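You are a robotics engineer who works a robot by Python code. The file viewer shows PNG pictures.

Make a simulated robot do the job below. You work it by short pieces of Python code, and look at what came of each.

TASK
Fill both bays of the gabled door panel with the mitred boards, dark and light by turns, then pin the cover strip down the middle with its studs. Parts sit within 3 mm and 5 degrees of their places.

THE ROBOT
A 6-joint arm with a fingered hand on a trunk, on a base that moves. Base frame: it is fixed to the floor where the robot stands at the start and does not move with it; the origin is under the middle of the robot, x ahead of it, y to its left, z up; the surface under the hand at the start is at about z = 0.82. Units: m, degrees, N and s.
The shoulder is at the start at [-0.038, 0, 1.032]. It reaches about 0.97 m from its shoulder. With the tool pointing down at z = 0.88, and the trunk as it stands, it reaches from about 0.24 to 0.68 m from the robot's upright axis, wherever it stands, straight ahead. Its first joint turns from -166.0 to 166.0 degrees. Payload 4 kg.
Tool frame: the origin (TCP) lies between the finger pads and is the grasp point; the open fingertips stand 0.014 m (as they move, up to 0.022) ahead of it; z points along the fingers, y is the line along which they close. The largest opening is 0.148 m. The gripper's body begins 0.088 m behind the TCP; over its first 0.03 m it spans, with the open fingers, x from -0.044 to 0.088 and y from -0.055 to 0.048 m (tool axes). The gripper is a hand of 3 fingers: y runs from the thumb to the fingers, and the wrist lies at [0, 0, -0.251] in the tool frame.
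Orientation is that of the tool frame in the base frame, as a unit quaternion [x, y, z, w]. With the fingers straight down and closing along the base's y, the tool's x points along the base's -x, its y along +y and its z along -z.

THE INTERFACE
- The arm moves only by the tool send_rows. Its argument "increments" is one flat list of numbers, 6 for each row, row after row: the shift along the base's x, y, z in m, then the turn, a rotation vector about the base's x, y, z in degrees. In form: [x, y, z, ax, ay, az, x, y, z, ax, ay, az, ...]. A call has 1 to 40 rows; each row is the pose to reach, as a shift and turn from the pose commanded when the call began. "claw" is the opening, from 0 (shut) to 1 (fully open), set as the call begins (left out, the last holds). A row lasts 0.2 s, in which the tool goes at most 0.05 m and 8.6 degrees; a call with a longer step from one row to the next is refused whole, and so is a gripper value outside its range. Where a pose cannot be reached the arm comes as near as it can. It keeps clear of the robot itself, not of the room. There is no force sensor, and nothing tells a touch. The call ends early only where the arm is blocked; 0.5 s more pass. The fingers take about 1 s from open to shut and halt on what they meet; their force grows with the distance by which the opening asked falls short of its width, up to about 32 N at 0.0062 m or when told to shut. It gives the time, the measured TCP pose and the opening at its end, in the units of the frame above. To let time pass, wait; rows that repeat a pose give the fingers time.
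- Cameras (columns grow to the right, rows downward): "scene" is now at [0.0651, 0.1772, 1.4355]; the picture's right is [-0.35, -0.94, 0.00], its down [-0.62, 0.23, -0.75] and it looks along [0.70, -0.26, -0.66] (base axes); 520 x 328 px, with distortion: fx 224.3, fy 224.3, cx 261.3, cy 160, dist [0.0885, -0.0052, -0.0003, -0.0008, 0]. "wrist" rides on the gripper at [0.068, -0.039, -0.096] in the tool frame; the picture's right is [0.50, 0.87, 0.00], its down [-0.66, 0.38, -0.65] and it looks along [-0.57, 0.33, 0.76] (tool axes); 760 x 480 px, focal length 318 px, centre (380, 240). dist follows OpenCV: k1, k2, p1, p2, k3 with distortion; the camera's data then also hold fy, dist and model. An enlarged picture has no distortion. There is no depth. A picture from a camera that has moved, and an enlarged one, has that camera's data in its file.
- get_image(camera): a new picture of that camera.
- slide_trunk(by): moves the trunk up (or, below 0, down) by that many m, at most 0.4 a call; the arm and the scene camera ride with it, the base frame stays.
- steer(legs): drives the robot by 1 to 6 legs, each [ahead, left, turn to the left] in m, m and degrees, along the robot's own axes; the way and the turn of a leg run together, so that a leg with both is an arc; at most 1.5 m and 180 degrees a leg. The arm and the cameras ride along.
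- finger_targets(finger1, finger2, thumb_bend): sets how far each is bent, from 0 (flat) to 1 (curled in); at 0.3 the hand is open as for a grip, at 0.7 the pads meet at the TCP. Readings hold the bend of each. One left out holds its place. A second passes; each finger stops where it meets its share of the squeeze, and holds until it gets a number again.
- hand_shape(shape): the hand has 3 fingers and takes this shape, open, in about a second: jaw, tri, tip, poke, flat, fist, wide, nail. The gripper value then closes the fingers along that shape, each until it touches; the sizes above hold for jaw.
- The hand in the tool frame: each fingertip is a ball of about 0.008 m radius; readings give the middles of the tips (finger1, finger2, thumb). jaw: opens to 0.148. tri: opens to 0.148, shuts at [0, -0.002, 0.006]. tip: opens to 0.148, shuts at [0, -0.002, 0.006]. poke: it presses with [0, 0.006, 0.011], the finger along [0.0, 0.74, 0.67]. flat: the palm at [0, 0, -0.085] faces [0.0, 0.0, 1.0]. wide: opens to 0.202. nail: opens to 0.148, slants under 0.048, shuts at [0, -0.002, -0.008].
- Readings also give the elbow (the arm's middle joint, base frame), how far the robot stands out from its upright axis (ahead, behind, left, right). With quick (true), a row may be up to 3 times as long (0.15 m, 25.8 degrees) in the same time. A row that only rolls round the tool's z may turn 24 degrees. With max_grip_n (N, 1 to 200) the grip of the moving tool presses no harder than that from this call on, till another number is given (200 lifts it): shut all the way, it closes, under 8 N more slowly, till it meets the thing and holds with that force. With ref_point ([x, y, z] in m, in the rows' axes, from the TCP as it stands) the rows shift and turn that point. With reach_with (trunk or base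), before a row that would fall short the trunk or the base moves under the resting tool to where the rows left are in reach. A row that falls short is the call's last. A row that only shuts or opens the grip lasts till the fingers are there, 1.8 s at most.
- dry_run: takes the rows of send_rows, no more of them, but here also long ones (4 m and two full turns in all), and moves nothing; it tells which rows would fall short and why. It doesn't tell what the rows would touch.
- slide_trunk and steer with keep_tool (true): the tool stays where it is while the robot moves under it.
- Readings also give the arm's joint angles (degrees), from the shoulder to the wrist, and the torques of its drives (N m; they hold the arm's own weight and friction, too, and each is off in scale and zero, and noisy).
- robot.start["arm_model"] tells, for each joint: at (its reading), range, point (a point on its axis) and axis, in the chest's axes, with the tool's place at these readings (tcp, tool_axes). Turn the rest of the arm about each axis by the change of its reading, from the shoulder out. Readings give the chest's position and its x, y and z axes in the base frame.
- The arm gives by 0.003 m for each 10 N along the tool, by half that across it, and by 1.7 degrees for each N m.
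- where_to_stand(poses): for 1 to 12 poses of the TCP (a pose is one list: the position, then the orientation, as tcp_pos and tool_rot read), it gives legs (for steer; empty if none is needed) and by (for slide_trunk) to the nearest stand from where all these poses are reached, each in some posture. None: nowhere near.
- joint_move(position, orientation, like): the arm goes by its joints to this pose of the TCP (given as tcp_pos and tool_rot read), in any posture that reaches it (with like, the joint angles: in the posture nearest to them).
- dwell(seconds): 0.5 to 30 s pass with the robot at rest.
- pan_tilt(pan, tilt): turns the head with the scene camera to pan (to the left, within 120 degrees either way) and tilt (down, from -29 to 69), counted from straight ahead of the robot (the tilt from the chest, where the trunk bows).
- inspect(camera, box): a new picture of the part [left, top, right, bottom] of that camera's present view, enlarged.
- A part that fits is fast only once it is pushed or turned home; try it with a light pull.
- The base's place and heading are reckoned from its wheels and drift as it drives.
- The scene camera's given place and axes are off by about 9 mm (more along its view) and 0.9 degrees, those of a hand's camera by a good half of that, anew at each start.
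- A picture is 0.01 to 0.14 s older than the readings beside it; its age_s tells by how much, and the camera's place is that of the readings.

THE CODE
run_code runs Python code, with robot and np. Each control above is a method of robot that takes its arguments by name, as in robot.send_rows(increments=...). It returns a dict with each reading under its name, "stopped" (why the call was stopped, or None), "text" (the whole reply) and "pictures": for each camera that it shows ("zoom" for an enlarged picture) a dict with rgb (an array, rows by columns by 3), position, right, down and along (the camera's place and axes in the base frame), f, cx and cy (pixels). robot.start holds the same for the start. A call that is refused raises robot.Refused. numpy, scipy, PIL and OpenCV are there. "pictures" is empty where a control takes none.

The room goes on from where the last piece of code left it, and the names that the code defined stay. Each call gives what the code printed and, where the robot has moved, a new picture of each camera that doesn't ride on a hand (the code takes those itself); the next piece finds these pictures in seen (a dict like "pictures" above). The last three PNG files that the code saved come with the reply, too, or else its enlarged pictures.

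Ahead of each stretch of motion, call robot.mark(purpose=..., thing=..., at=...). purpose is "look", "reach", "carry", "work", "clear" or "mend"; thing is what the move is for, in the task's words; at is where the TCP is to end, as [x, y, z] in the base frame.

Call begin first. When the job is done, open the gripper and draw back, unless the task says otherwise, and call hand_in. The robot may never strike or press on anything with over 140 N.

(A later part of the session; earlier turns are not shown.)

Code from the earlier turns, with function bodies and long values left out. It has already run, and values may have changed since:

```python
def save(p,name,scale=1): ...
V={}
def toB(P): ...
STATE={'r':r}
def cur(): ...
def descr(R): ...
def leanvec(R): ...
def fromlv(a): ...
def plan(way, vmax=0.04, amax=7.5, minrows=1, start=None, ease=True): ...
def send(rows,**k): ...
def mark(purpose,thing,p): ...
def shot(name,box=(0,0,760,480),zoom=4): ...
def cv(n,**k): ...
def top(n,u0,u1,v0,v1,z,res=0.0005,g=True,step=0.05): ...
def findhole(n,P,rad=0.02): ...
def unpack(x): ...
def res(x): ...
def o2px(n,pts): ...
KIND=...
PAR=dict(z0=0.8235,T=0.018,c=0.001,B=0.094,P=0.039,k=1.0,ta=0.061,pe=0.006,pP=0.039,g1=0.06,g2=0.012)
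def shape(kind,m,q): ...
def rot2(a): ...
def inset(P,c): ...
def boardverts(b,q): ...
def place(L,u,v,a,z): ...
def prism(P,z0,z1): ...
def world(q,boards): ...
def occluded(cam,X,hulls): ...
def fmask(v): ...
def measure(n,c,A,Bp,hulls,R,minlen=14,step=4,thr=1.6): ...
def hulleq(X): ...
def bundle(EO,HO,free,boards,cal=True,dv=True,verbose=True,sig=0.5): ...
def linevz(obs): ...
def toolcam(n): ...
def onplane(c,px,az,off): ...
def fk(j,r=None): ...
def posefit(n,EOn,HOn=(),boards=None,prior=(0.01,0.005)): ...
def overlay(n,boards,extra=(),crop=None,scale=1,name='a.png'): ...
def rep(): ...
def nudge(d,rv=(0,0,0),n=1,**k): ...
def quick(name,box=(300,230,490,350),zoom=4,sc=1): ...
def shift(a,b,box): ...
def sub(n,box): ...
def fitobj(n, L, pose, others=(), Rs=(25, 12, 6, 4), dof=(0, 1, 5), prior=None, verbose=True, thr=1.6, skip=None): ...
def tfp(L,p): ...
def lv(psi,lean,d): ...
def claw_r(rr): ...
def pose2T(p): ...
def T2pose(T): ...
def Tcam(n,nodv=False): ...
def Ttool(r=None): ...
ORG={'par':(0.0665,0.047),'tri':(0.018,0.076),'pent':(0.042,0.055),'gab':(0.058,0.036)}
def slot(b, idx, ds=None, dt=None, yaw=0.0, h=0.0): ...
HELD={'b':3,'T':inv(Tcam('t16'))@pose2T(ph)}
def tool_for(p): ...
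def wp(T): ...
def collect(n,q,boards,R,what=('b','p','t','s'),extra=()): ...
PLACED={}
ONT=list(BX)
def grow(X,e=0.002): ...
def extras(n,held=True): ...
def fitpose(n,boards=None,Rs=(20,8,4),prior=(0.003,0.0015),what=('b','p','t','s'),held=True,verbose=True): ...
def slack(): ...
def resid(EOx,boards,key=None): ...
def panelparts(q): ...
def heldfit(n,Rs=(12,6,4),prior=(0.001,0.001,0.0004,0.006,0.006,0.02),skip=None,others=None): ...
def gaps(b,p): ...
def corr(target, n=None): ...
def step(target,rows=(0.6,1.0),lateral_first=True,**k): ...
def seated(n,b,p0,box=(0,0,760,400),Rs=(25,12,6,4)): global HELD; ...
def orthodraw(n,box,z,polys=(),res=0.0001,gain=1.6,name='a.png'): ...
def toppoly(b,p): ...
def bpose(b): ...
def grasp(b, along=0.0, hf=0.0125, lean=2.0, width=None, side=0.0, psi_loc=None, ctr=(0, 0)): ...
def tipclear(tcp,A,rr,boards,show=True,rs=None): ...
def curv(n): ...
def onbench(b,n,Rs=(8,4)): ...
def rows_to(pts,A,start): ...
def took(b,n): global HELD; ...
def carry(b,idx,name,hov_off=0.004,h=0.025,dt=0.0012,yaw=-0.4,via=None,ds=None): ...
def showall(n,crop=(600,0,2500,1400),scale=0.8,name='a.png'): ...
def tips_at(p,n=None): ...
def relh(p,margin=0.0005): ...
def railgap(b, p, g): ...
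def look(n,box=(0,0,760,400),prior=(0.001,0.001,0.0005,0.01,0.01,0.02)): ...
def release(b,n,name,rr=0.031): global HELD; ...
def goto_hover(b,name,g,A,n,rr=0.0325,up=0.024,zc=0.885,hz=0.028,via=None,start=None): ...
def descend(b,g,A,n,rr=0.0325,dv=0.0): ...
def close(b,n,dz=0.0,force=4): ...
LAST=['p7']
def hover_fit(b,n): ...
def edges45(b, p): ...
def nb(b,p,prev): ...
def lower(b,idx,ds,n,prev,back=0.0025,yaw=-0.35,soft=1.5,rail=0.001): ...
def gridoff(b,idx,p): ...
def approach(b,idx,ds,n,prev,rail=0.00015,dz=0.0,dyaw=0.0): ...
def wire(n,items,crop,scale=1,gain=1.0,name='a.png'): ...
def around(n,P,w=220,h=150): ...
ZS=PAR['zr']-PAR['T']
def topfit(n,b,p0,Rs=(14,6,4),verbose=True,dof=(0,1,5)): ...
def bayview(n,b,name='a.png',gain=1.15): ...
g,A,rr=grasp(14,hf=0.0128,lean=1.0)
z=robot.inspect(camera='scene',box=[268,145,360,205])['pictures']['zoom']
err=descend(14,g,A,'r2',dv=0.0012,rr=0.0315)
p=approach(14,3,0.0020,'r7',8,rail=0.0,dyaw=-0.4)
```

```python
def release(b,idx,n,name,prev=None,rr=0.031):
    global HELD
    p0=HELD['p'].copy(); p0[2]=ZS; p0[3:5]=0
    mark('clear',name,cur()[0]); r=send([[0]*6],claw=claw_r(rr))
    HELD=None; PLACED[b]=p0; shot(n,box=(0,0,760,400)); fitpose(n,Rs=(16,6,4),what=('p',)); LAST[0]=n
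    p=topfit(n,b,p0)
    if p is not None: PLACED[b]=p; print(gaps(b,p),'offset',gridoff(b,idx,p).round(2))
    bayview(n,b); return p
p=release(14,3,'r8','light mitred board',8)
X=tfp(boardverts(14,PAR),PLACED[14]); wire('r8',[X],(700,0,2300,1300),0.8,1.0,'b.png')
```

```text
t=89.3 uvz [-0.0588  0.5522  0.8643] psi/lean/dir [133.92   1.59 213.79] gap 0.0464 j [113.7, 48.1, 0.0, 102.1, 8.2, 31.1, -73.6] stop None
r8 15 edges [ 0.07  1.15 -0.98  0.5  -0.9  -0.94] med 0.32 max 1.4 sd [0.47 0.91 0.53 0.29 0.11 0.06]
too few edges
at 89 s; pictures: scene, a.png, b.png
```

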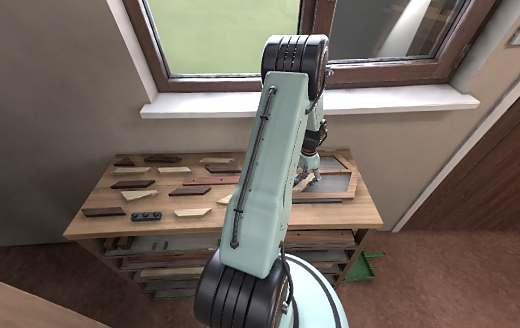

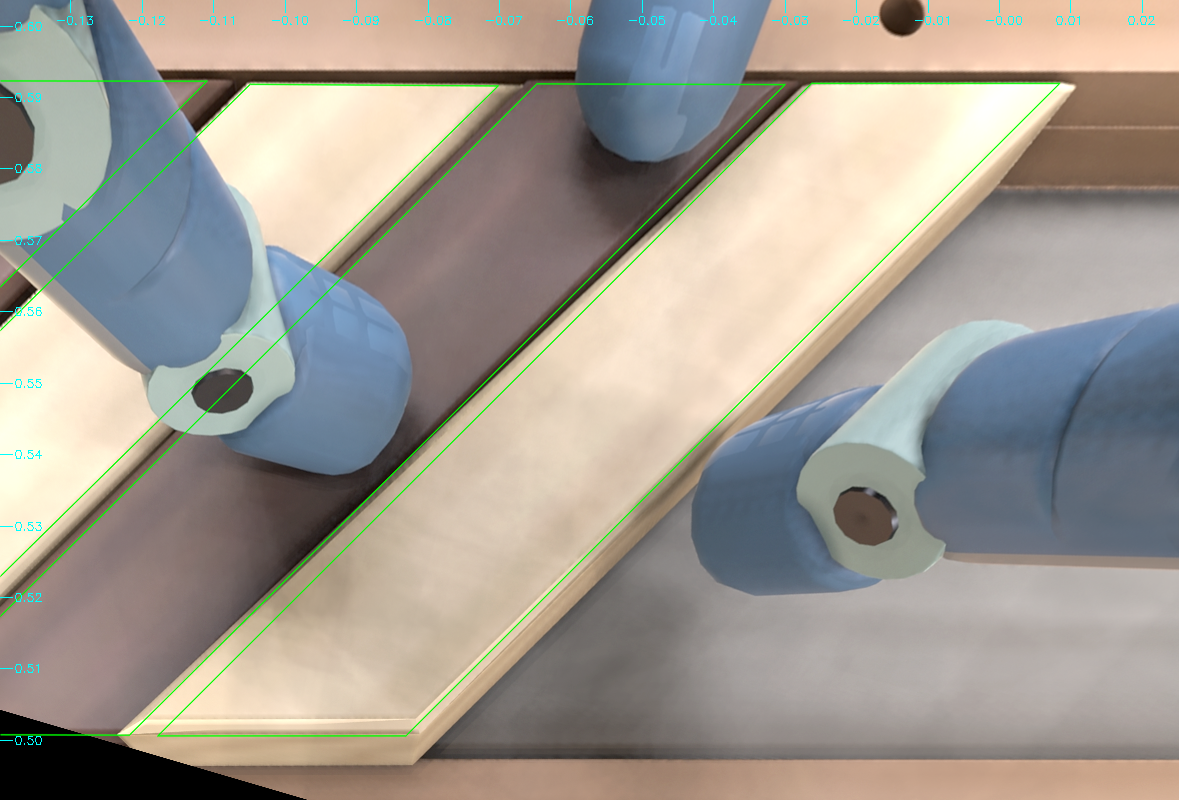

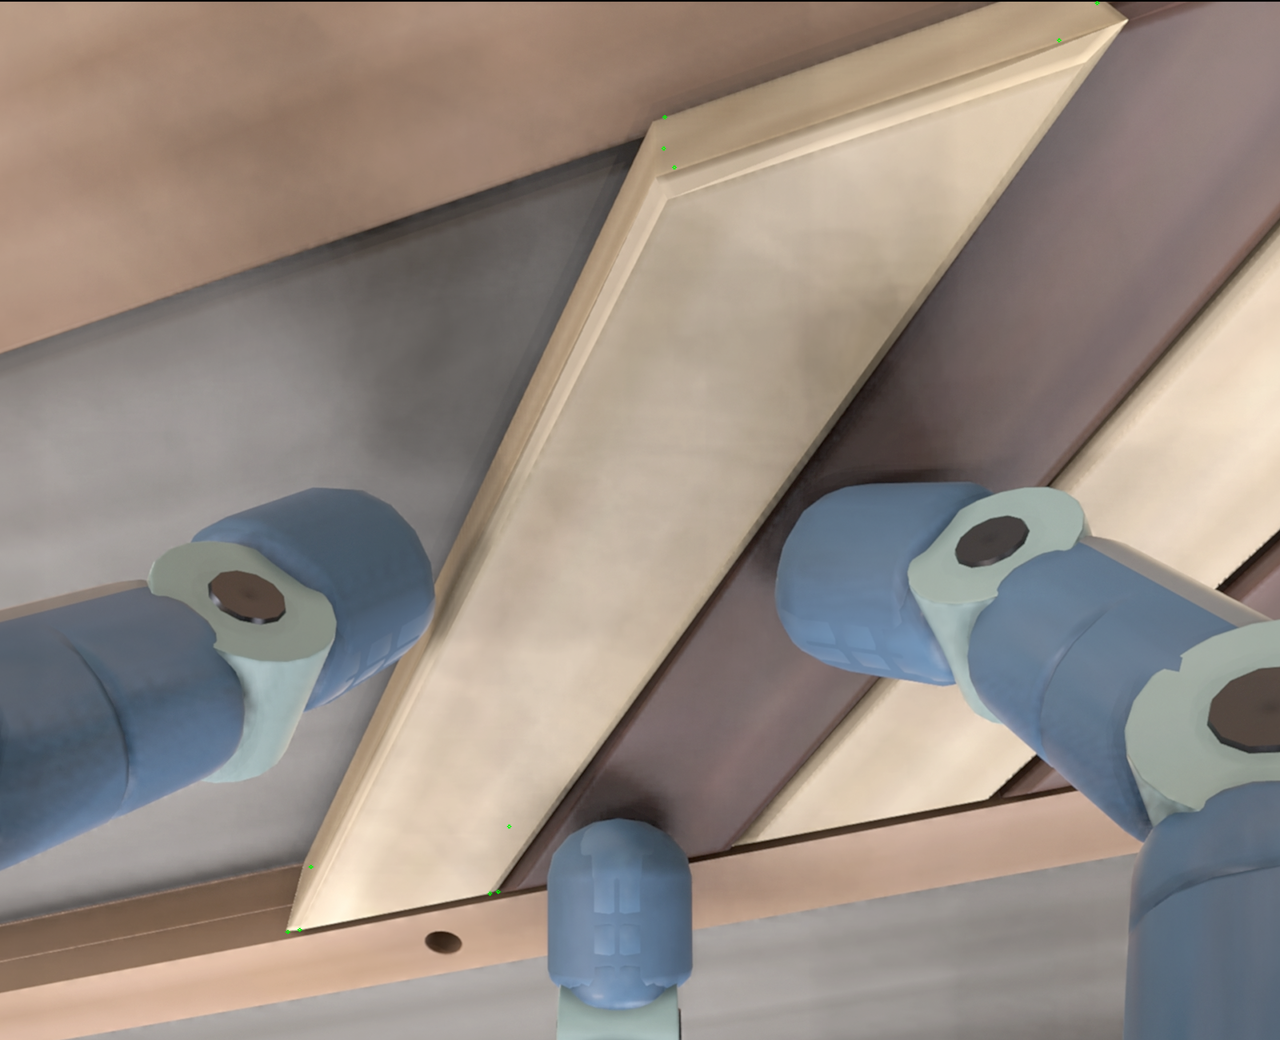

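```python
pp=PLACED[14].copy(); pp[2]+=0.004; pp[3]=-0.088; pp[1]-=0.0006
oth=list(panelparts(PAR)[0].values())+[tfp(boardverts(k,PAR),q) for k,q in PLACED.items() if k!=14]
p6=fitobj('r8',boardverts(14,PAR),pp,others=oth,Rs=(14,6,4),dof=range(6),prior=(0.003,0.003,0.003,0.05,0.05,0.05)); print(gaps(14,p6),gridoff(14,3,p6))
X=tfp(boardverts(14,PAR),p6); print(((X-[0,PAR['pv']-PAR['hr'],ZS])*1000).round(1)); wire('r8',[X],(700,0,2300,1300),0.8,1.0,'b.png')
print(curv('r8')[0],descr(curv('r8')[1]),STATE['r']['fingertips'])
```

```text
fit r8 5 edges pos [-0.05445  0.54433  0.83877] ang [-6.24  0.08  0.23] res 0.11 0.3 sd [0.1  0.08 0.28 6.95 8.51 1.37]
{'rail': array([1.95, 2.15]), 'outer': array([-1.56, -1.35]), 'h': array([11.5, 11.5,  1. ,  1.1]), 'yaw': np.float64(0.3)} [4.44382126 4.16307039]
[[-1.208e+02 -9.630e+01  1.050e+01]
 [-8.180e+01 -9.610e+01  1.040e+01]
 [ 1.230e+01 -2.000e+00  0.000e+00]
 [-2.660e+01 -2.100e+00  1.000e-01]
 [-1.207e+02 -9.470e+01  2.550e+01]
 [-8.180e+01 -9.450e+01  2.540e+01]
 [ 1.230e+01 -4.000e-01  1.500e+01]
 [-2.660e+01 -5.000e-01  1.500e+01]
 [-1.171e+02 -9.300e+01  2.680e+01]
 [-8.240e+01 -9.290e+01  2.670e+01]
 [ 8.700e+00 -1.700e+00  1.660e+01]
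 [-2.600e+01 -1.800e+00  1.670e+01]]
[-0.06063484  0.55119685  0.86511991] (np.float64(133.96794458200344), np.float64(1.487601474165306), np.float64(212.88155498971037)) [[0.0265, 0.016, 0.0058], [-0.0255, 0.0156, 0.0065], [-0.0006, -0.0312, 0.0062]]
at 89 s; pictures: b.png
```

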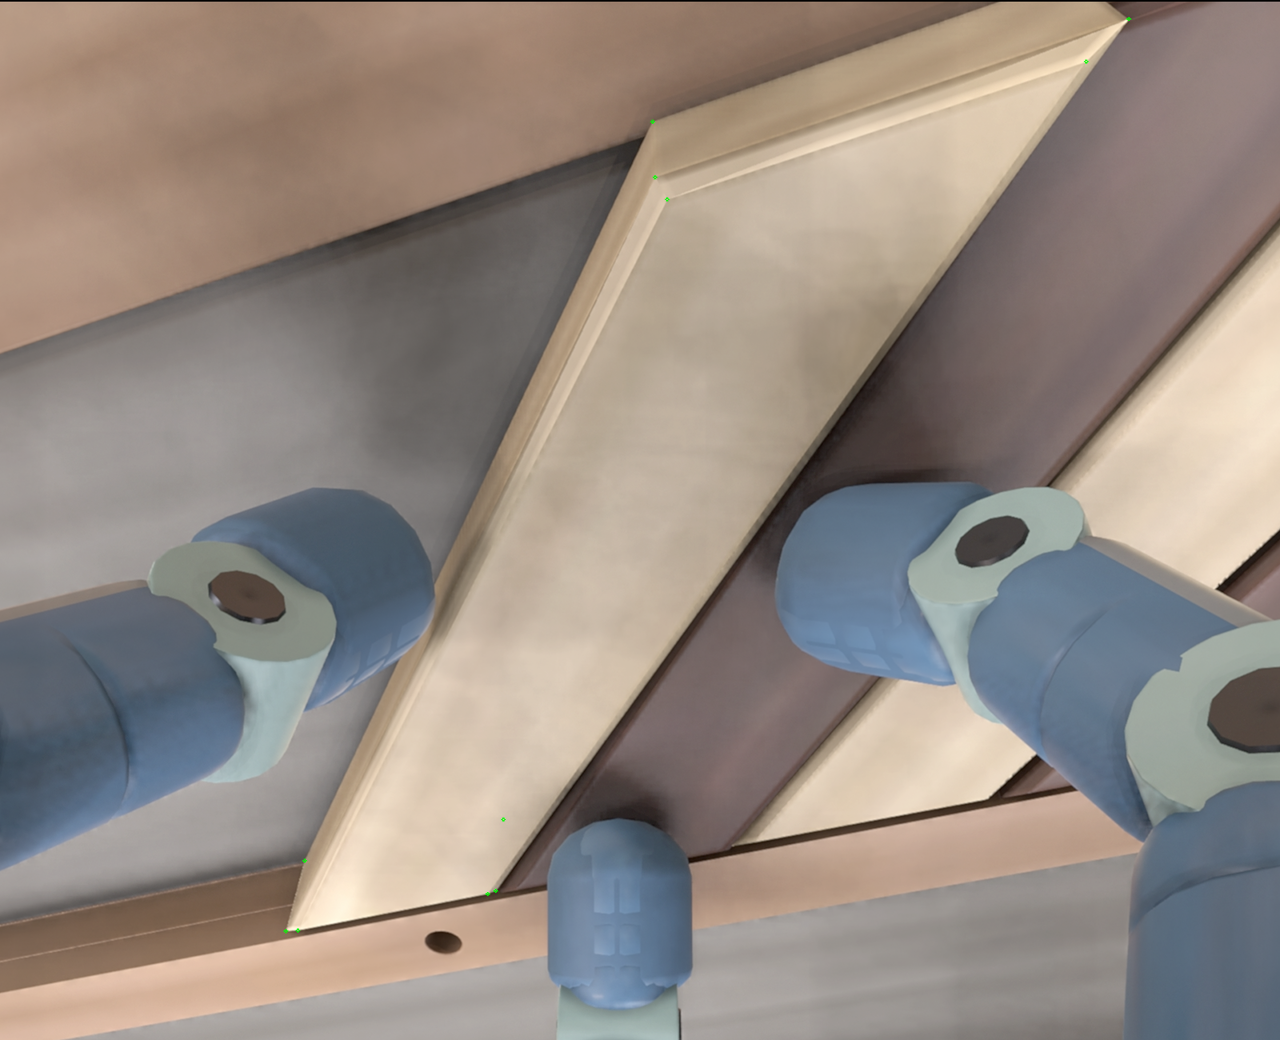

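```python
A=np.array(lv(135,6.5,315)); Rm=fromlv(A); offt=Rm.apply([0,-0.035,0.006]); nf=np.array([-0.7071,0.7071,0]); ax=np.array([0.7071,0.7071,0])
cp=np.array([-0.0818,PAR['pv']-PAR['hr']-0.0953,0.854])+ax*0.015
s0=cp-nf*0.0115-offt; s1=cp-nf*(0.008-0.0032)-offt
st=curv('r8'); mark('mend','light mitred board',s1)
rows=plan([((st[0]+s0)/2+[0,0,0.003],(A+leanvec(st[1]))/2),(s0,A)],vmax=0.014,start=st)
r=send(rows,claw=claw_r(0.035)); shot('r9',box=(0,0,760,400)); fitpose('r9',Rs=(20,6,4),what=('p',)); s=curv('r9'); print(((s[0]-s0)*1000).round(1),leanvec(s[1])-A)
th=s[0]+s[1].apply(r['fingertips'][2]); print('thumb',th,'from face',(th-cp)@-nf); save(V['r9'],'a.png',0.5)
```

```text
t=90.7 uvz [-0.0869  0.5241  0.8635] psi/lean/dir [135.12   6.34 314.74] gap 0.0543 j [115.5, 45.0, 0.0, 110.7, 25.0, 26.7, -91.8] stop None
r9 15 edges [ 0.28 -0.54 -0.41  0.37 -0.11 -0.59] med 0.24 max 0.9 sd [0.67 0.75 0.44 0.23 0.16 0.09]
[-0.4 -0.6  0.3] [ 0.1242835  -0.07758155  0.12358322]
thumb [-0.06351205  0.50020704  0.85377544] from face 0.011615721186771075
at 91 s; pictures: scene, a.png
```

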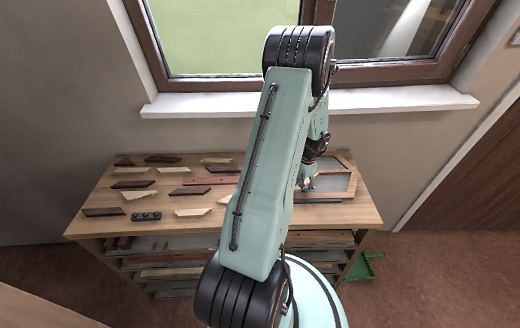

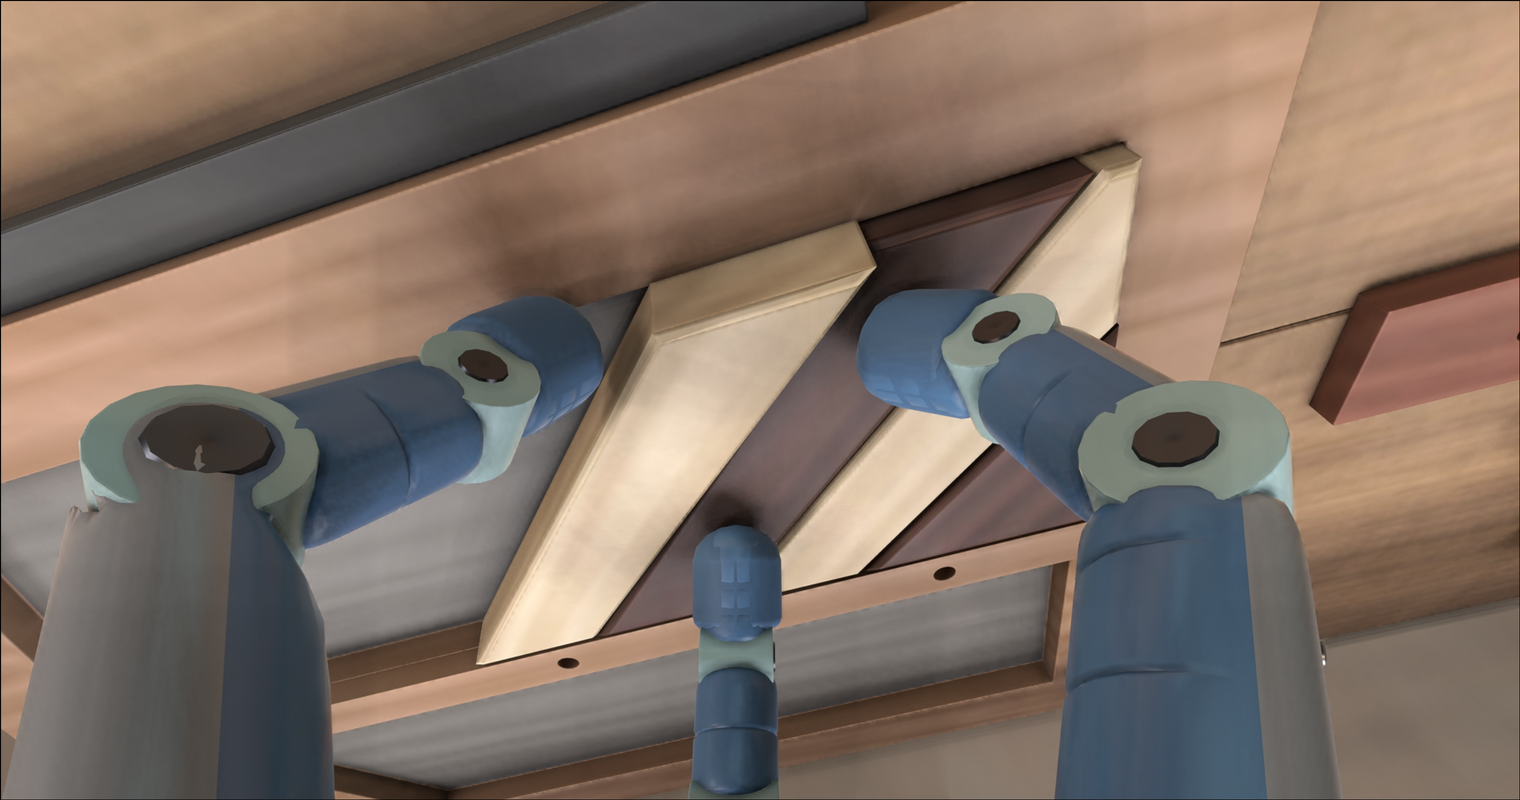

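```python
r=send([np.r_[toB(nf*d),0,0,0] for d in (0.0025,0.0045,0.0058,0.0068)]); print(r['fingertips'],r['joint torques'])
shot('r10',box=(0,0,760,400)); fitpose('r10',Rs=(20,6,4),what=('p',)); LAST[0]='r10'; save(V['r10'],'a.png',0.5)
```

```text
t=91.7 uvz [-0.0914  0.5311  0.863 ] psi/lean/dir [135.12   6.18 314.63] gap 0.054 j [114.7, 45.3, 0.0, 110.0, 24.7, 26.9, -90.8] stop None
[[0.0301, 0.0176, 0.0064], [-0.0299, 0.0169, 0.006], [0.0001, -0.035, 0.0066]] [1.02, -13.86, -0.35, -4.47, 0.09, 0.0, 0.03]
r10 15 edges [-0.83 -1.21 -1.04 -0.05  0.3   0.61] med 0.27 max 1.6 sd [0.74 0.74 0.45 0.23 0.17 0.09]
at 92 s; pictures: scene, a.png
```

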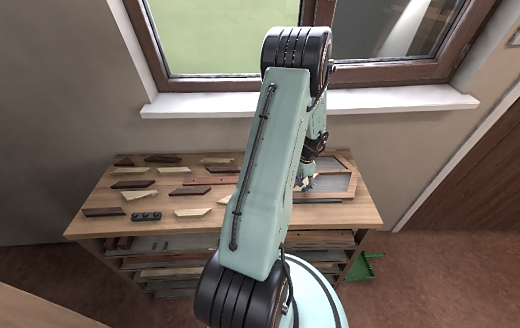

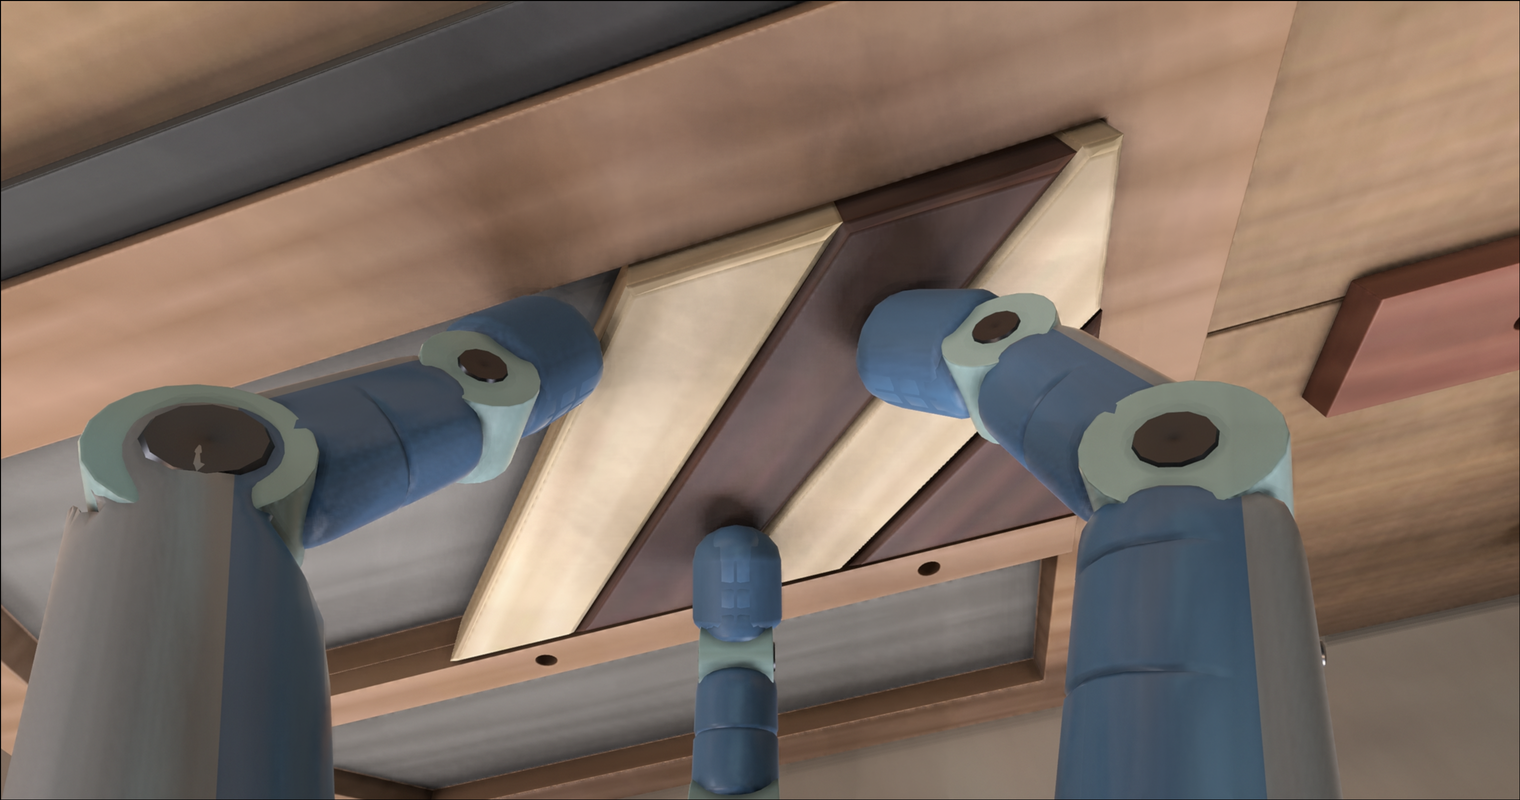

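```python
import inspect as _i
print({k:round(v,5) for k,v in PAR.items()})
print(KIND, ORG, ONT)
for b,idx in [(14,3),(8,2),(13,1)]:
    p=topfit('r10',b,PLACED[b]); print(b,p)
    if p is not None:
        print(gridoff(b,idx,PLACED[b]),gridoff(b,idx,p),gaps(b,p)); 
        PLACED[b]=p
bayview('r10',14)
```

```text
{'z0': np.float64(0.82358), 'T': np.float64(0.01654), 'c': np.float64(0.0015), 'B': np.float64(0.09435), 'P': np.float64(0.03896), 'k': np.float64(1.00169), 'ta': np.float64(0.06138), 'pe': np.float64(0.00649), 'pP': np.float64(0.03895), 'g1': np.float64(0.06095), 'g2': np.float64(0.01359), 'u1': np.float64(-0.83378), 'v1': np.float64(0.70474), 'a1': np.float64(-2.36136), 'u2': np.float64(-0.67944), 'v2': np.float64(0.71622), 'a2': np.float64(0.6628), 'u3': np.float64(-0.3005), 'v3': np.float64(0.6676), 'a3': np.float64(2.28389), 'u4': np.float64(-0.39971), 'v4': np.float64(0.6418), 'a4': np.float64(-0.80135), 'u5': np.float64(-0.7553), 'v5': np.float64(0.57512), 'a5': np.float64(0.78862), 'u6': np.float64(-0.51902), 'v6': np.float64(0.52655), 'a6': np.float64(0.78244), 'u7': np.float64(-0.80843), 'v7': np.float64(0.44862), 'a7': np.float64(-0.78238), 'u8': np.float64(0.0148), 'v8': np.float64(0.41292), 'a8': np.float64(-0.78579), 'u9': np.float64(-0.79143), 'v9': np.float64(0.64929), 'a9': np.float64(0.78437), 'u10': np.float64(-0.61161), 'v10': np.float64(0.64378), 'a10': np.float64(-0.78825), 'u11': np.float64(-0.43595), 'v11': np.float64(0.69568), 'a11': np.float64(0.70583), 'u12': np.float64(-0.71964), 'v12': np.float64(0.51871), 'a12': np.float64(-0.78672), 'u13': np.float64(-0.32857), 'v13': np.float64(0.53502), 'a13': np.float64(-0.78804), 'u14': np.float64(-0.50912), 'v14': np.float64(0.47676), 'a14': np.float64(-0.78457), 'u15': np.float64(-0.49253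), 'v15': np.float64(0.42783), 'a15': np.float64(0.76196), 'u16': np.float64(-0.34097), 'v16': np.float64(0.46886), 'a16': np.float64(0.54336), 'pu': np.float64(-0.01364), 'pv': np.float64(0.60165), 'pa': np.float64(-0.00132), 'zf': np.float64(0.83245), 'zo': np.float64(0.84173), 'zr': np.float64(0.85002), 'hr': np.float64(0.00801), 'hb': np.float64(0.10289), 'hf': np.float64(0.13084), 'ub': np.float64(-0.15506), 'ubo': np.float64(-0.18283), 'ug': np.float64(0.11249), 'gs': np.float64(0.50022), 'ugo': np.float64(0.13184), 'ur': np.float64(0.159), 'hs': np.float64(0.11491), 'su': np.float64(-0.40178), 'sv': np.float64(0.58504), 'sa': np.float64(-0.00074), 'sL': np.float64(0.15679), 'sW': np.float64(0.01914), 'sT': np.float64(0.00856), 'tv0': np.float64(0.37185), 'tv1': 0.765, 'tu0': np.float64(-0.90462), 'tu1': np.float64(0.1903), 'ta_': np.float64(-0.00174), 'sill_v': 0.725, 'sill_z': 1.08, 'sill_t': 0.035, 'sh': np.float64(0.00022), 'u17': np.float64(-0.2791), 'v17': np.float64(0.71479), 'a17': np.float64(2.35797), 'gso': np.float64(0.47115)}
{1: ('tri', -1), 3: ('tri', 1), 13: ('pent', 1), 15: ('pent', -1), 12: ('gab', 1), 16: ('gab', -1), 4: ('par', 1), 7: ('par', 1), 8: ('par', 1), 10: ('par', 1), 14: ('par', 1), 2: ('par', -1), 5: ('par', -1), 6: ('par', -1), 9: ('par', -1), 11: ('par', -1), 17: ('tri', 1)} {'par': (0.0665, 0.047), 'tri': (0.018, 0.076), 'pent': (0.042, 0.055), 'gab': (0.058, 0.036)} [1, 2, 4, 5, 6, 7, 9, 10, 11, 12, 15, 16]
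 fit r10 2 edges pos [-0.05503  0.54609  0.83348] ang [ 0.   0.  -0.6] res 0.31 0.4 sd [0.17 0.1  2.49]
14 [-0.05502654  0.54609015  0.83348499  0.          0.         -0.01038788]
[1.98493137 1.92344193] [0.74842655 2.64882428] {'rail': array([0.87, 0.52]), 'outer': array([0.87, 0.52]), 'h': array([1., 1., 1., 1.]), 'yaw': np.float64(-0.52)}
too few edges
8 None
 fit r10 2 edges pos [-0.12599  0.55416  0.83348] ang [ 0.    0.   -0.23] res 0.29 0.7 sd [0.12 0.1  2.82]
13 [-0.12599247  0.55415896  0.83348499  0.          0.         -0.00400017]
[0.50604577 1.68611368] [0.54622459 1.21798823] {'rail': array([0.44, 0.34]), 'outer': array([0.36, 0.34]), 'h': array([1., 1., 1., 1., 1.]), 'yaw': np.float64(-0.15), 'bottom': array([0.62, 0.71])}
at 92 s; pictures: a.png
```

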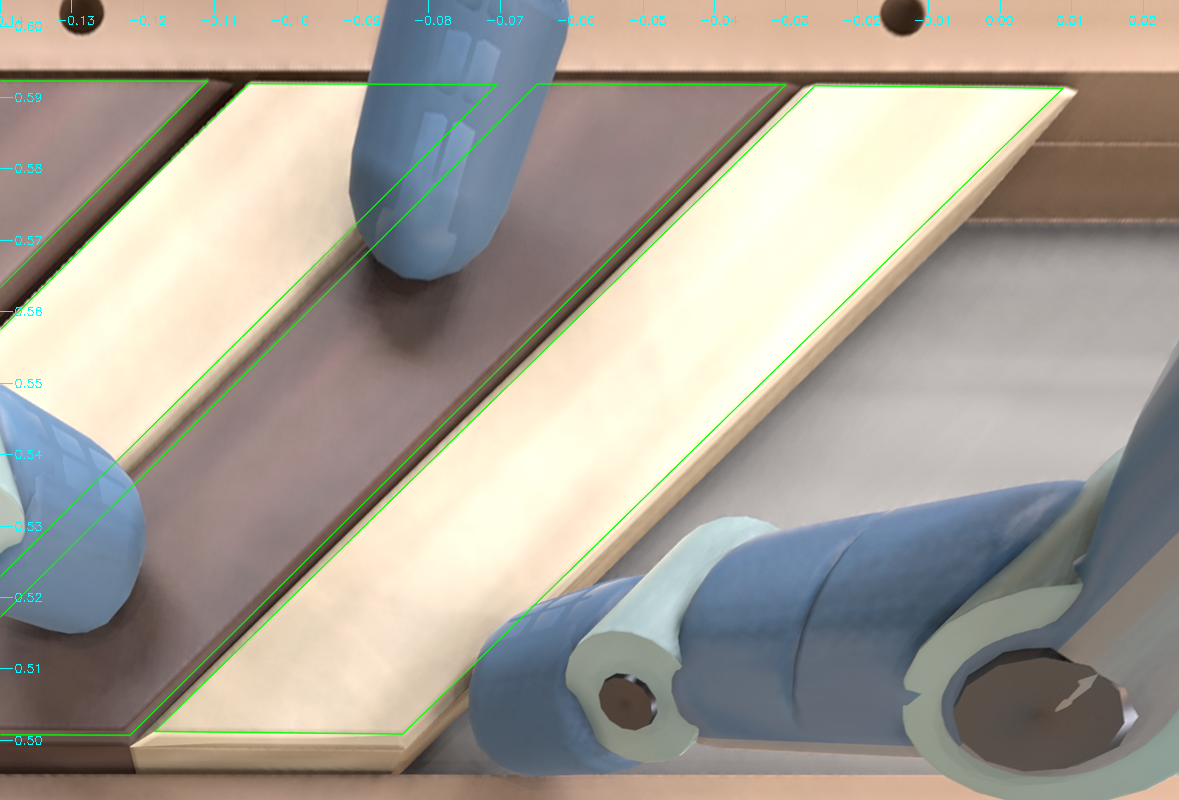

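```python
g,A,rr=grasp(4,hf=0.0128,lean=2.0); print(g,A,rr); tipclear(g,A,0.0315,ONT)
goto_hover(4,'dark mitred board',g,A,'k4a',rr=0.0315,zc=0.895)
g,A,rr=grasp(4,hf=0.0128,lean=2.0); tipclear(g,A,0.0315,ONT)
showall('k4a')
```

```text
[-0.39960834  0.64833974  0.8414062 ] [ 8.90859570e+01 -3.19047672e-02 -1.99974551e+00] 0.026699100655033458
[('f1', np.float64(12.4), [(4, np.float64(0.7)), (11, np.float64(8.4))]), ('f2', np.float64(12.4), [(4, np.float64(0.8)), (11, np.float64(10.3))]), ('th', np.float64(10.7), [(4, np.float64(2.9)), ('strip', np.float64(5.1))])]
11 rows: every row is in reach
t=94.3 uvz [-0.3995  0.6487  0.8689] psi/lean/dir [ 89.27   2.03 267.6 ] gap 0.0468 j [77.5, 51.1, 0.0, 86.1, 7.4, 39.9, 9.0] stop None
k4a 15 edges [-0.74  0.15  0.35  0.25 -0.1   0.95] med 0.28 max 1.3 sd [1.12 1.14 0.84 0.21 0.22 0.07]
 fit k4a 5 edges pos [-0.39975  0.64179  0.82358] ang [  0.     0.   -45.96] res 0.15 0.3 sd [0.09 0.05 0.84]
board moved [-0. -0.] -0.04
[('f1', np.float64(12.4), [(4, np.float64(0.7)), (11, np.float64(8.4))]), ('f2', np.float64(12.4), [(4, np.float64(0.8)), (11, np.float64(10.3))]), ('th', np.float64(10.7), [(4, np.float64(2.9)), ('strip', np.float64(5.1))])]
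at 94 s; pictures: scene, a.png
```

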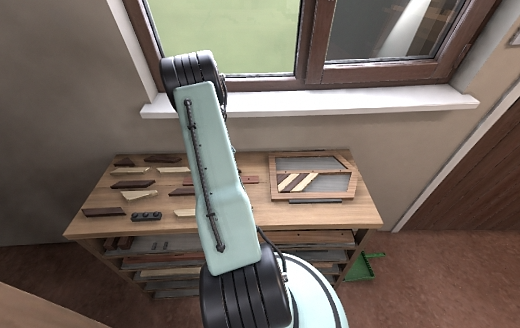

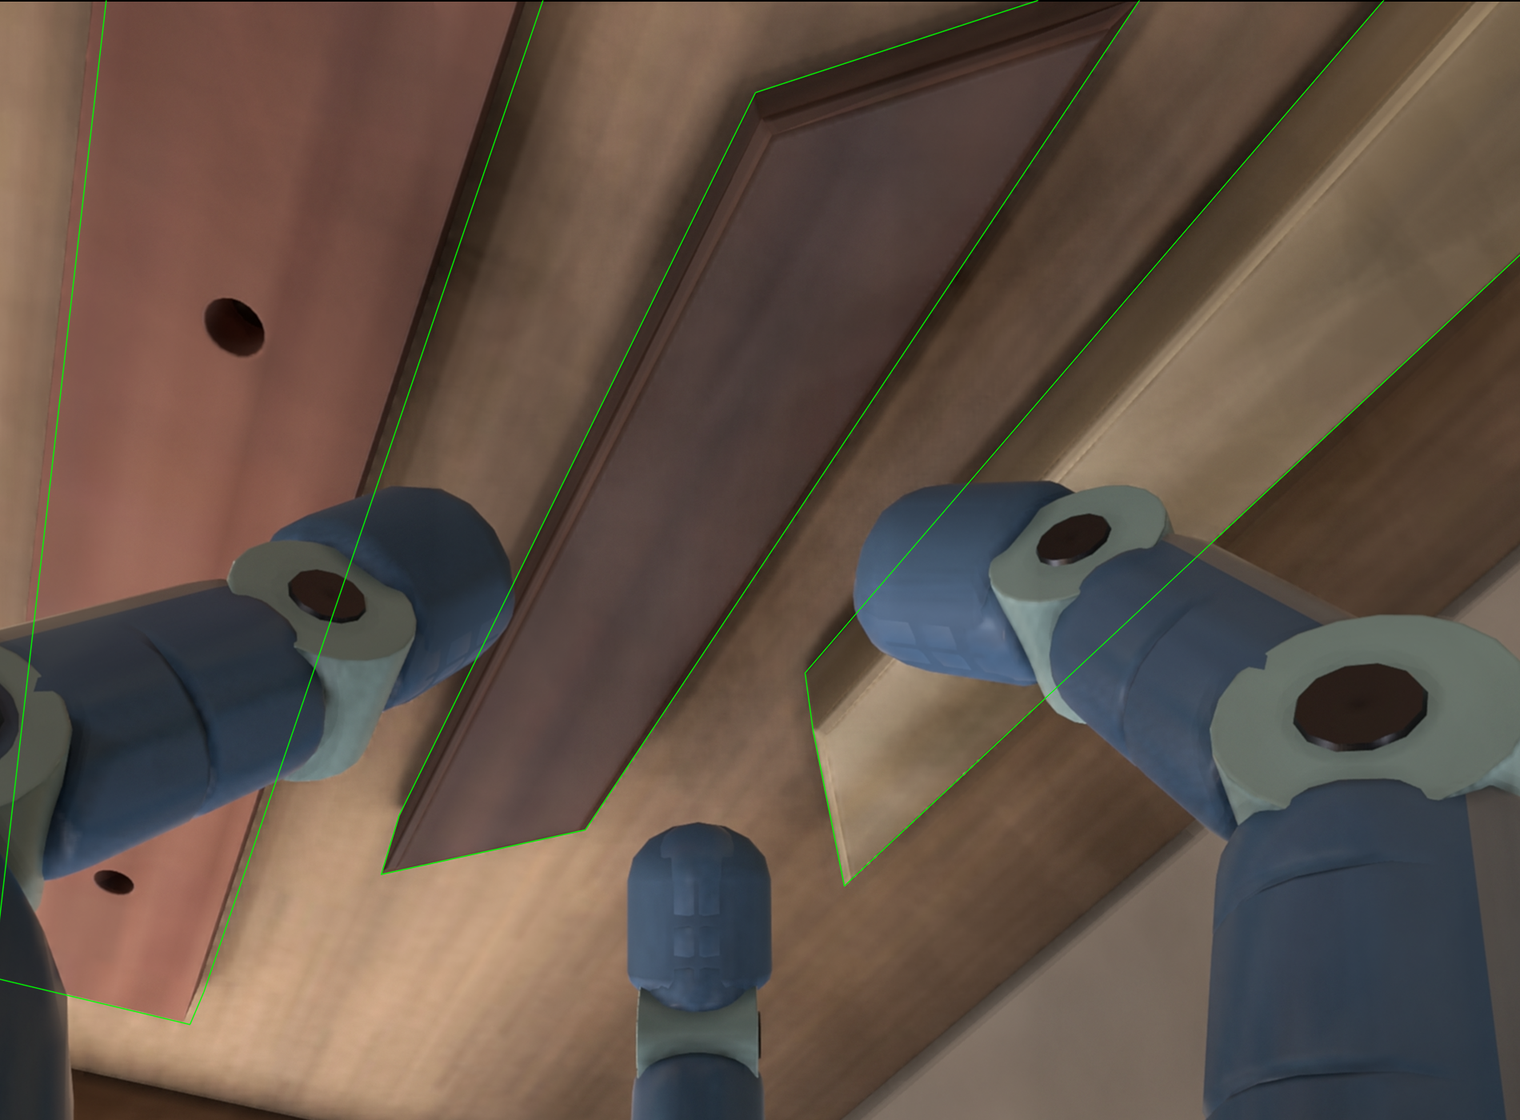

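```python
def stripverts(q=None):
    q=q or PAR
    return prism([(-q['sL'],-q['sW']),(q['sL'],-q['sW']),(q['sL'],q['sW']),(-q['sL'],q['sW'])],0,q['sT'])
ps=fitobj('k4a',stripverts(),[PAR['su'],PAR['sv'],PAR['z0'],0,0,PAR['sa']],others=[world(PAR,ONT)[0][k] for k in ONT],Rs=(30,16,8,4))
print(ps)
if ps is not None: PAR.update(su=ps[0],sv=ps[1],sa=ps[5])
err=descend(4,g,A,'k4b',dv=0.0012,rr=0.0315)
showall('k4b',scale=0.5)
```

```text
fit k4a 4 edges pos [-0.40213  0.58375  0.82358] ang [ 0.    0.   -0.06] res 0.46 1.8 sd [0.23 0.07 0.98]
[-0.40213084  0.58374715  0.82357545  0.          0.         -0.00102574]
[('f1', np.float64(12.4), [(4, np.float64(1.9)), (11, np.float64(7.2))]), ('f2', np.float64(12.4), [(4, np.float64(2.0)), (11, np.float64(9.4))]), ('th', np.float64(10.8), [(4, np.float64(1.7)), ('strip', np.float64(7.5))])]
t=95.4 uvz [-0.3997  0.6505  0.8421] psi/lean/dir [ 88.69   2.   264.16] gap 0.0468 j [77.2, 54.3, 0.0, 85.0, 7.8, 37.8, 9.3] stop None
[1.82, -16.07, -0.26, -6.18, 0.05, -0.1, -0.04]
k4b 14 edges [0.24 0.37 1.5  0.52 0.26 0.06] med 0.27 max 1.1 sd [1.72 0.82 0.8  0.13 0.24 0.05]
err [-0.4  0.2  0.6] [-0.27 -0.07 -0.  ]
[('f1', np.float64(13.0), [(4, np.float64(2.3)), (11, np.float64(6.9))]), ('f2', np.float64(13.1), [(4, np.float64(2.1)), (11, np.float64(9.1))]), ('th', np.float64(11.4), [(4, np.float64(1.5)), ('strip', np.float64(7.9))])]
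at 95 s; pictures: scene, a.png
```

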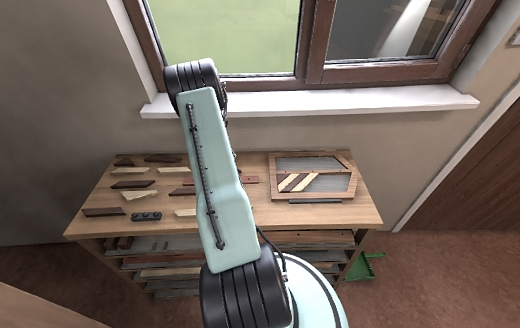

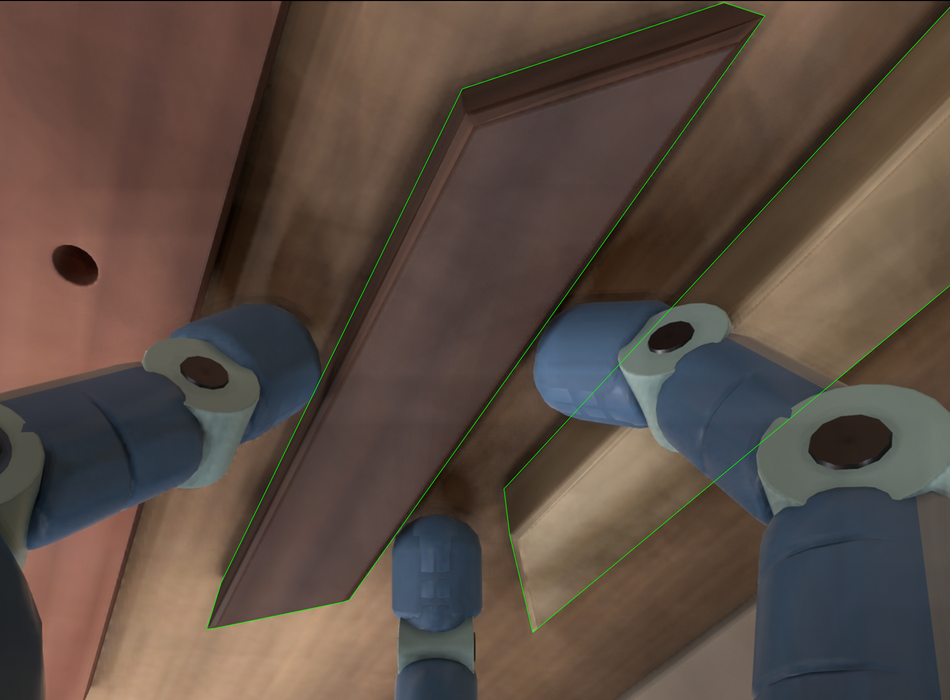

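```python
p=close(4,'k4c',dz=-0.0002)
showall('k4c',scale=0.5)
```

```text
t=96.5 uvz [-0.3992  0.6502  0.8409] psi/lean/dir [ 88.69   2.   264.16] gap 0.036 j [77.2, 54.4, 0.0, 84.9, 7.8, 37.7, 9.3] stop None
[[0.023, 0.0136, 0.0067], [-0.0194, 0.0119, 0.006], [-0.0005, -0.0288, 0.006]] [1.55, -15.9, -0.44, -5.85, 0.11, -0.13, -0.04]
t=97.0 uvz [-0.3992  0.6502  0.8408] psi/lean/dir [ 88.69   2.   264.16] gap 0.0354 j [77.2, 54.5, 0.0, 84.9, 7.8, 37.7, 9.3] stop None
[[0.0196, 0.0123, 0.0052], [-0.0167, 0.0118, 0.0052], [-0.0003, -0.0273, 0.0064]] [1.63, -16.33, -0.42, -6.12, 0.0, 0.0, 0.03]
k4c 7 edges [ 0.25 -0.06  1.26 -1.2   0.28 -0.14] med 0.21 max 0.8 sd [2.31 1.32 1.3  0.21 0.39 0.12]
 fit k4c 6 edges pos [-0.40017  0.643    0.82358] ang [  0.     0.   -47.14] res 0.77 1.6 sd [0.06 0.05 0.85]
tips above bottom [np.float64(0.0126), np.float64(0.0126), np.float64(0.01)] piece in tool [-0.0001 -0.0073  0.0171]
at 97 s; pictures: scene, a.png
```

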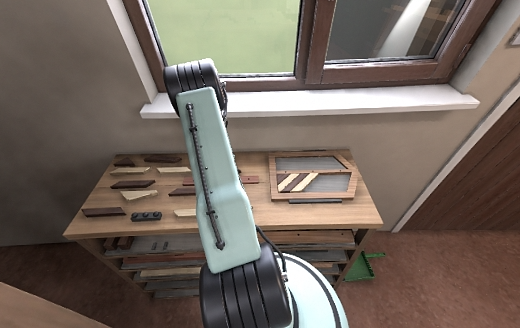

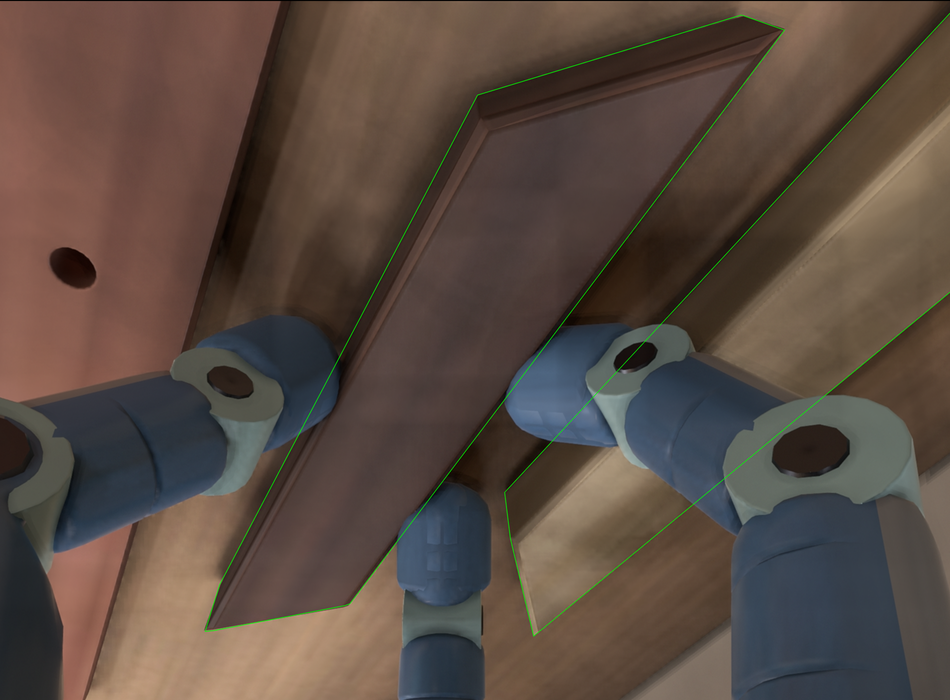

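```python
print(ONT)
carry(4,4,'dark mitred board',ds=0.0025,hov_off=0.005,yaw=-0.5)
p=hover_fit(4,'k4d')
for b,idx in [(14,3)]:
    q=topfit('k4d',b,PLACED[b]); 
    if q is not None: print(gridoff(b,idx,q),gaps(b,q))
showall('k4d',scale=0.7)
```

```text
[1, 2, 5, 6, 7, 9, 10, 11, 12, 15, 16]
15 rows: every row is in reach
t=100.6 uvz [-0.0162  0.5512  0.8755] psi/lean/dir [135.13   2.35 321.12] gap 0.0354 j [119.5, 49.5, 0.0, 97.2, 12.0, 36.1, -83.4] stop None
[[0.0204, 0.0118, 0.0049], [-0.0171, 0.0108, 0.0054], [0.0004, -0.0276, 0.0058]] [1.22, -14.85, -0.31, -5.85, -0.03, -0.06, 0.06]
k4d 17 edges [ 1.1  -1.86 -0.73  0.38 -1.51  0.18] med 0.32 max 1.3 sd [0.54 0.75 0.41 0.26 0.11 0.05]
 fit k4d 6 edges pos [-0.01216  0.54605  0.85808] ang [ 1.15  0.92 -0.55] res 0.11 0.4 sd [0.08 0.05 0.21 5.15 6.65 1.39]
  moved in hand [ 0.62 -0.44  0.05] [1.18 0.56 0.12]
{'rail': array([0.8 , 0.48]), 'outer': array([0.83, 0.51]), 'h': array([25.8, 25.1, 25.5, 26.1]), 'yaw': np.float64(-0.47)}
too few edges
at 101 s; pictures: scene, a.png
```

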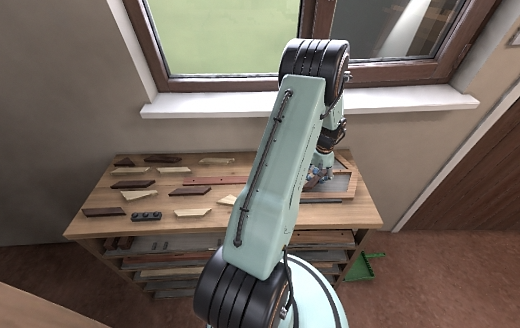

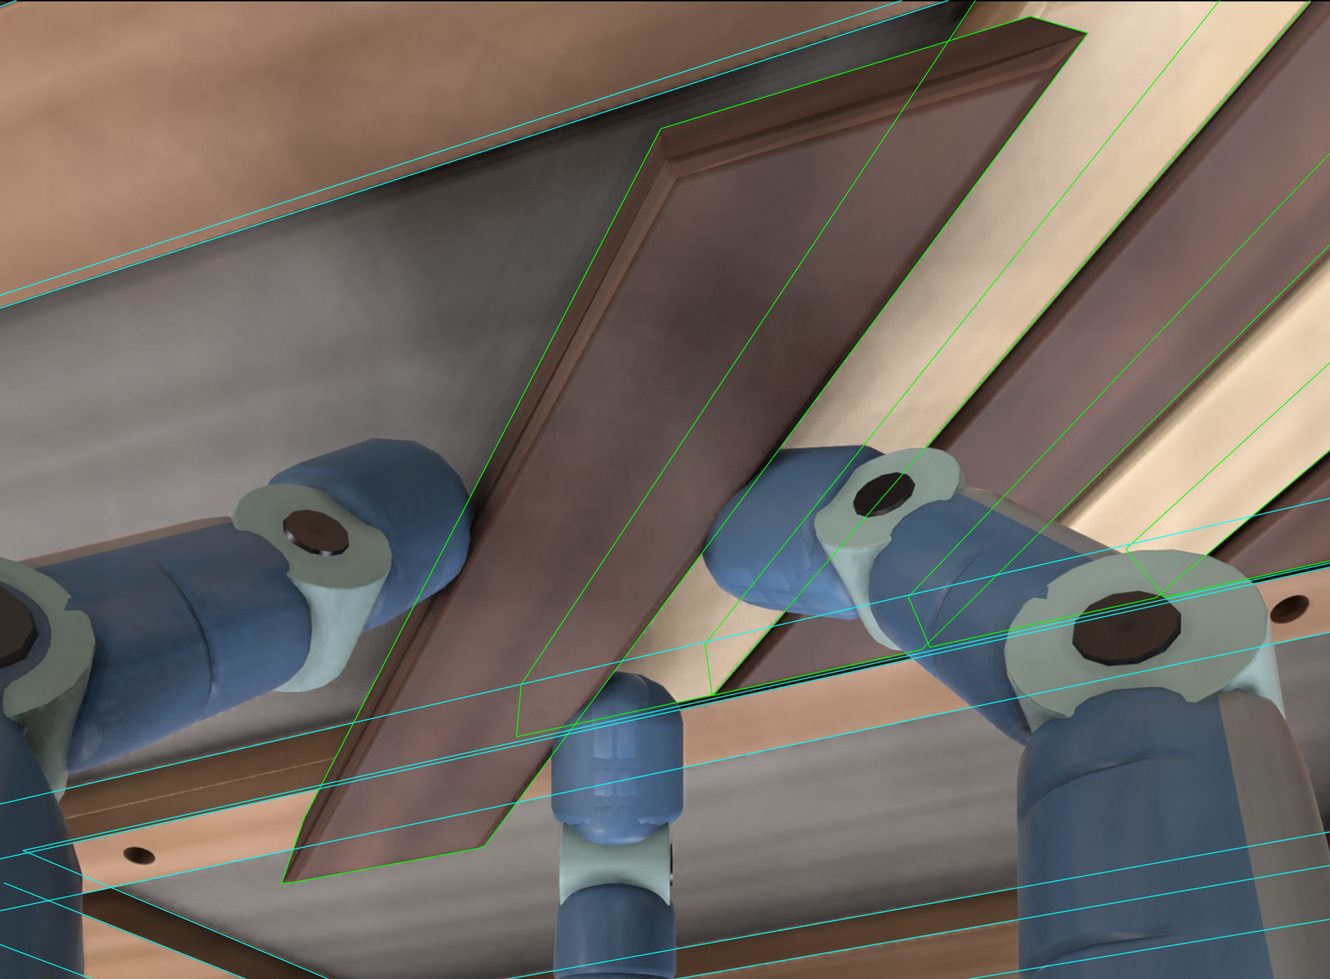

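```python
p=lower(4,4,0.0025,'k4e',14,back=0.0025,yaw=-0.55,rail=0.0007)
print(gridoff(4,4,p))
showall('k4e',scale=0.5)
```

```text
h 0.0143 [ 0.013   0.0138 -0.003 ] gap to neighbour [2.95 3.05]
  cmd [ -0.97   0.18 -10.95] [-1.15 -0.92 -0.08]
t=101.7 uvz [-0.0165  0.5524  0.8652] psi/lean/dir [135.13   0.89 324.34] gap 0.0353 j [118.8, 50.9, 0.0, 96.6, 9.9, 35.5, -81.0] stop None
[[0.022, 0.013, 0.0053], [-0.0173, 0.0121, 0.0055], [0.0004, -0.0276, 0.0058]] [1.18, -15.34, -0.29, -5.45, 0.07, -0.08, 0.0]
k4e 17 edges [ 0.87  0.79 -1.47  0.15 -0.15  0.81] med 0.28 max 1.1 sd [0.52 0.66 0.37 0.23 0.1  0.05]
 fit k4e 6 edges pos [-0.01172  0.54595  0.84686] ang [-0.24  0.05 -1.09] res 0.15 0.5 sd [0.08 0.05 0.21 5.22 6.57 1.39]
  moved in hand [-0.14  0.22 -0.45] [-0.36  0.12 -0.51]
{'rail': array([1.54, 0.85]), 'outer': array([1.36, 0.67]), 'h': array([14.7, 14.6, 14.2, 14.2]), 'yaw': np.float64(-1.01)}
gap to neighbour [3.06 4.75]
[4.17177048 7.75322096]
at 102 s; pictures: scene, a.png
```

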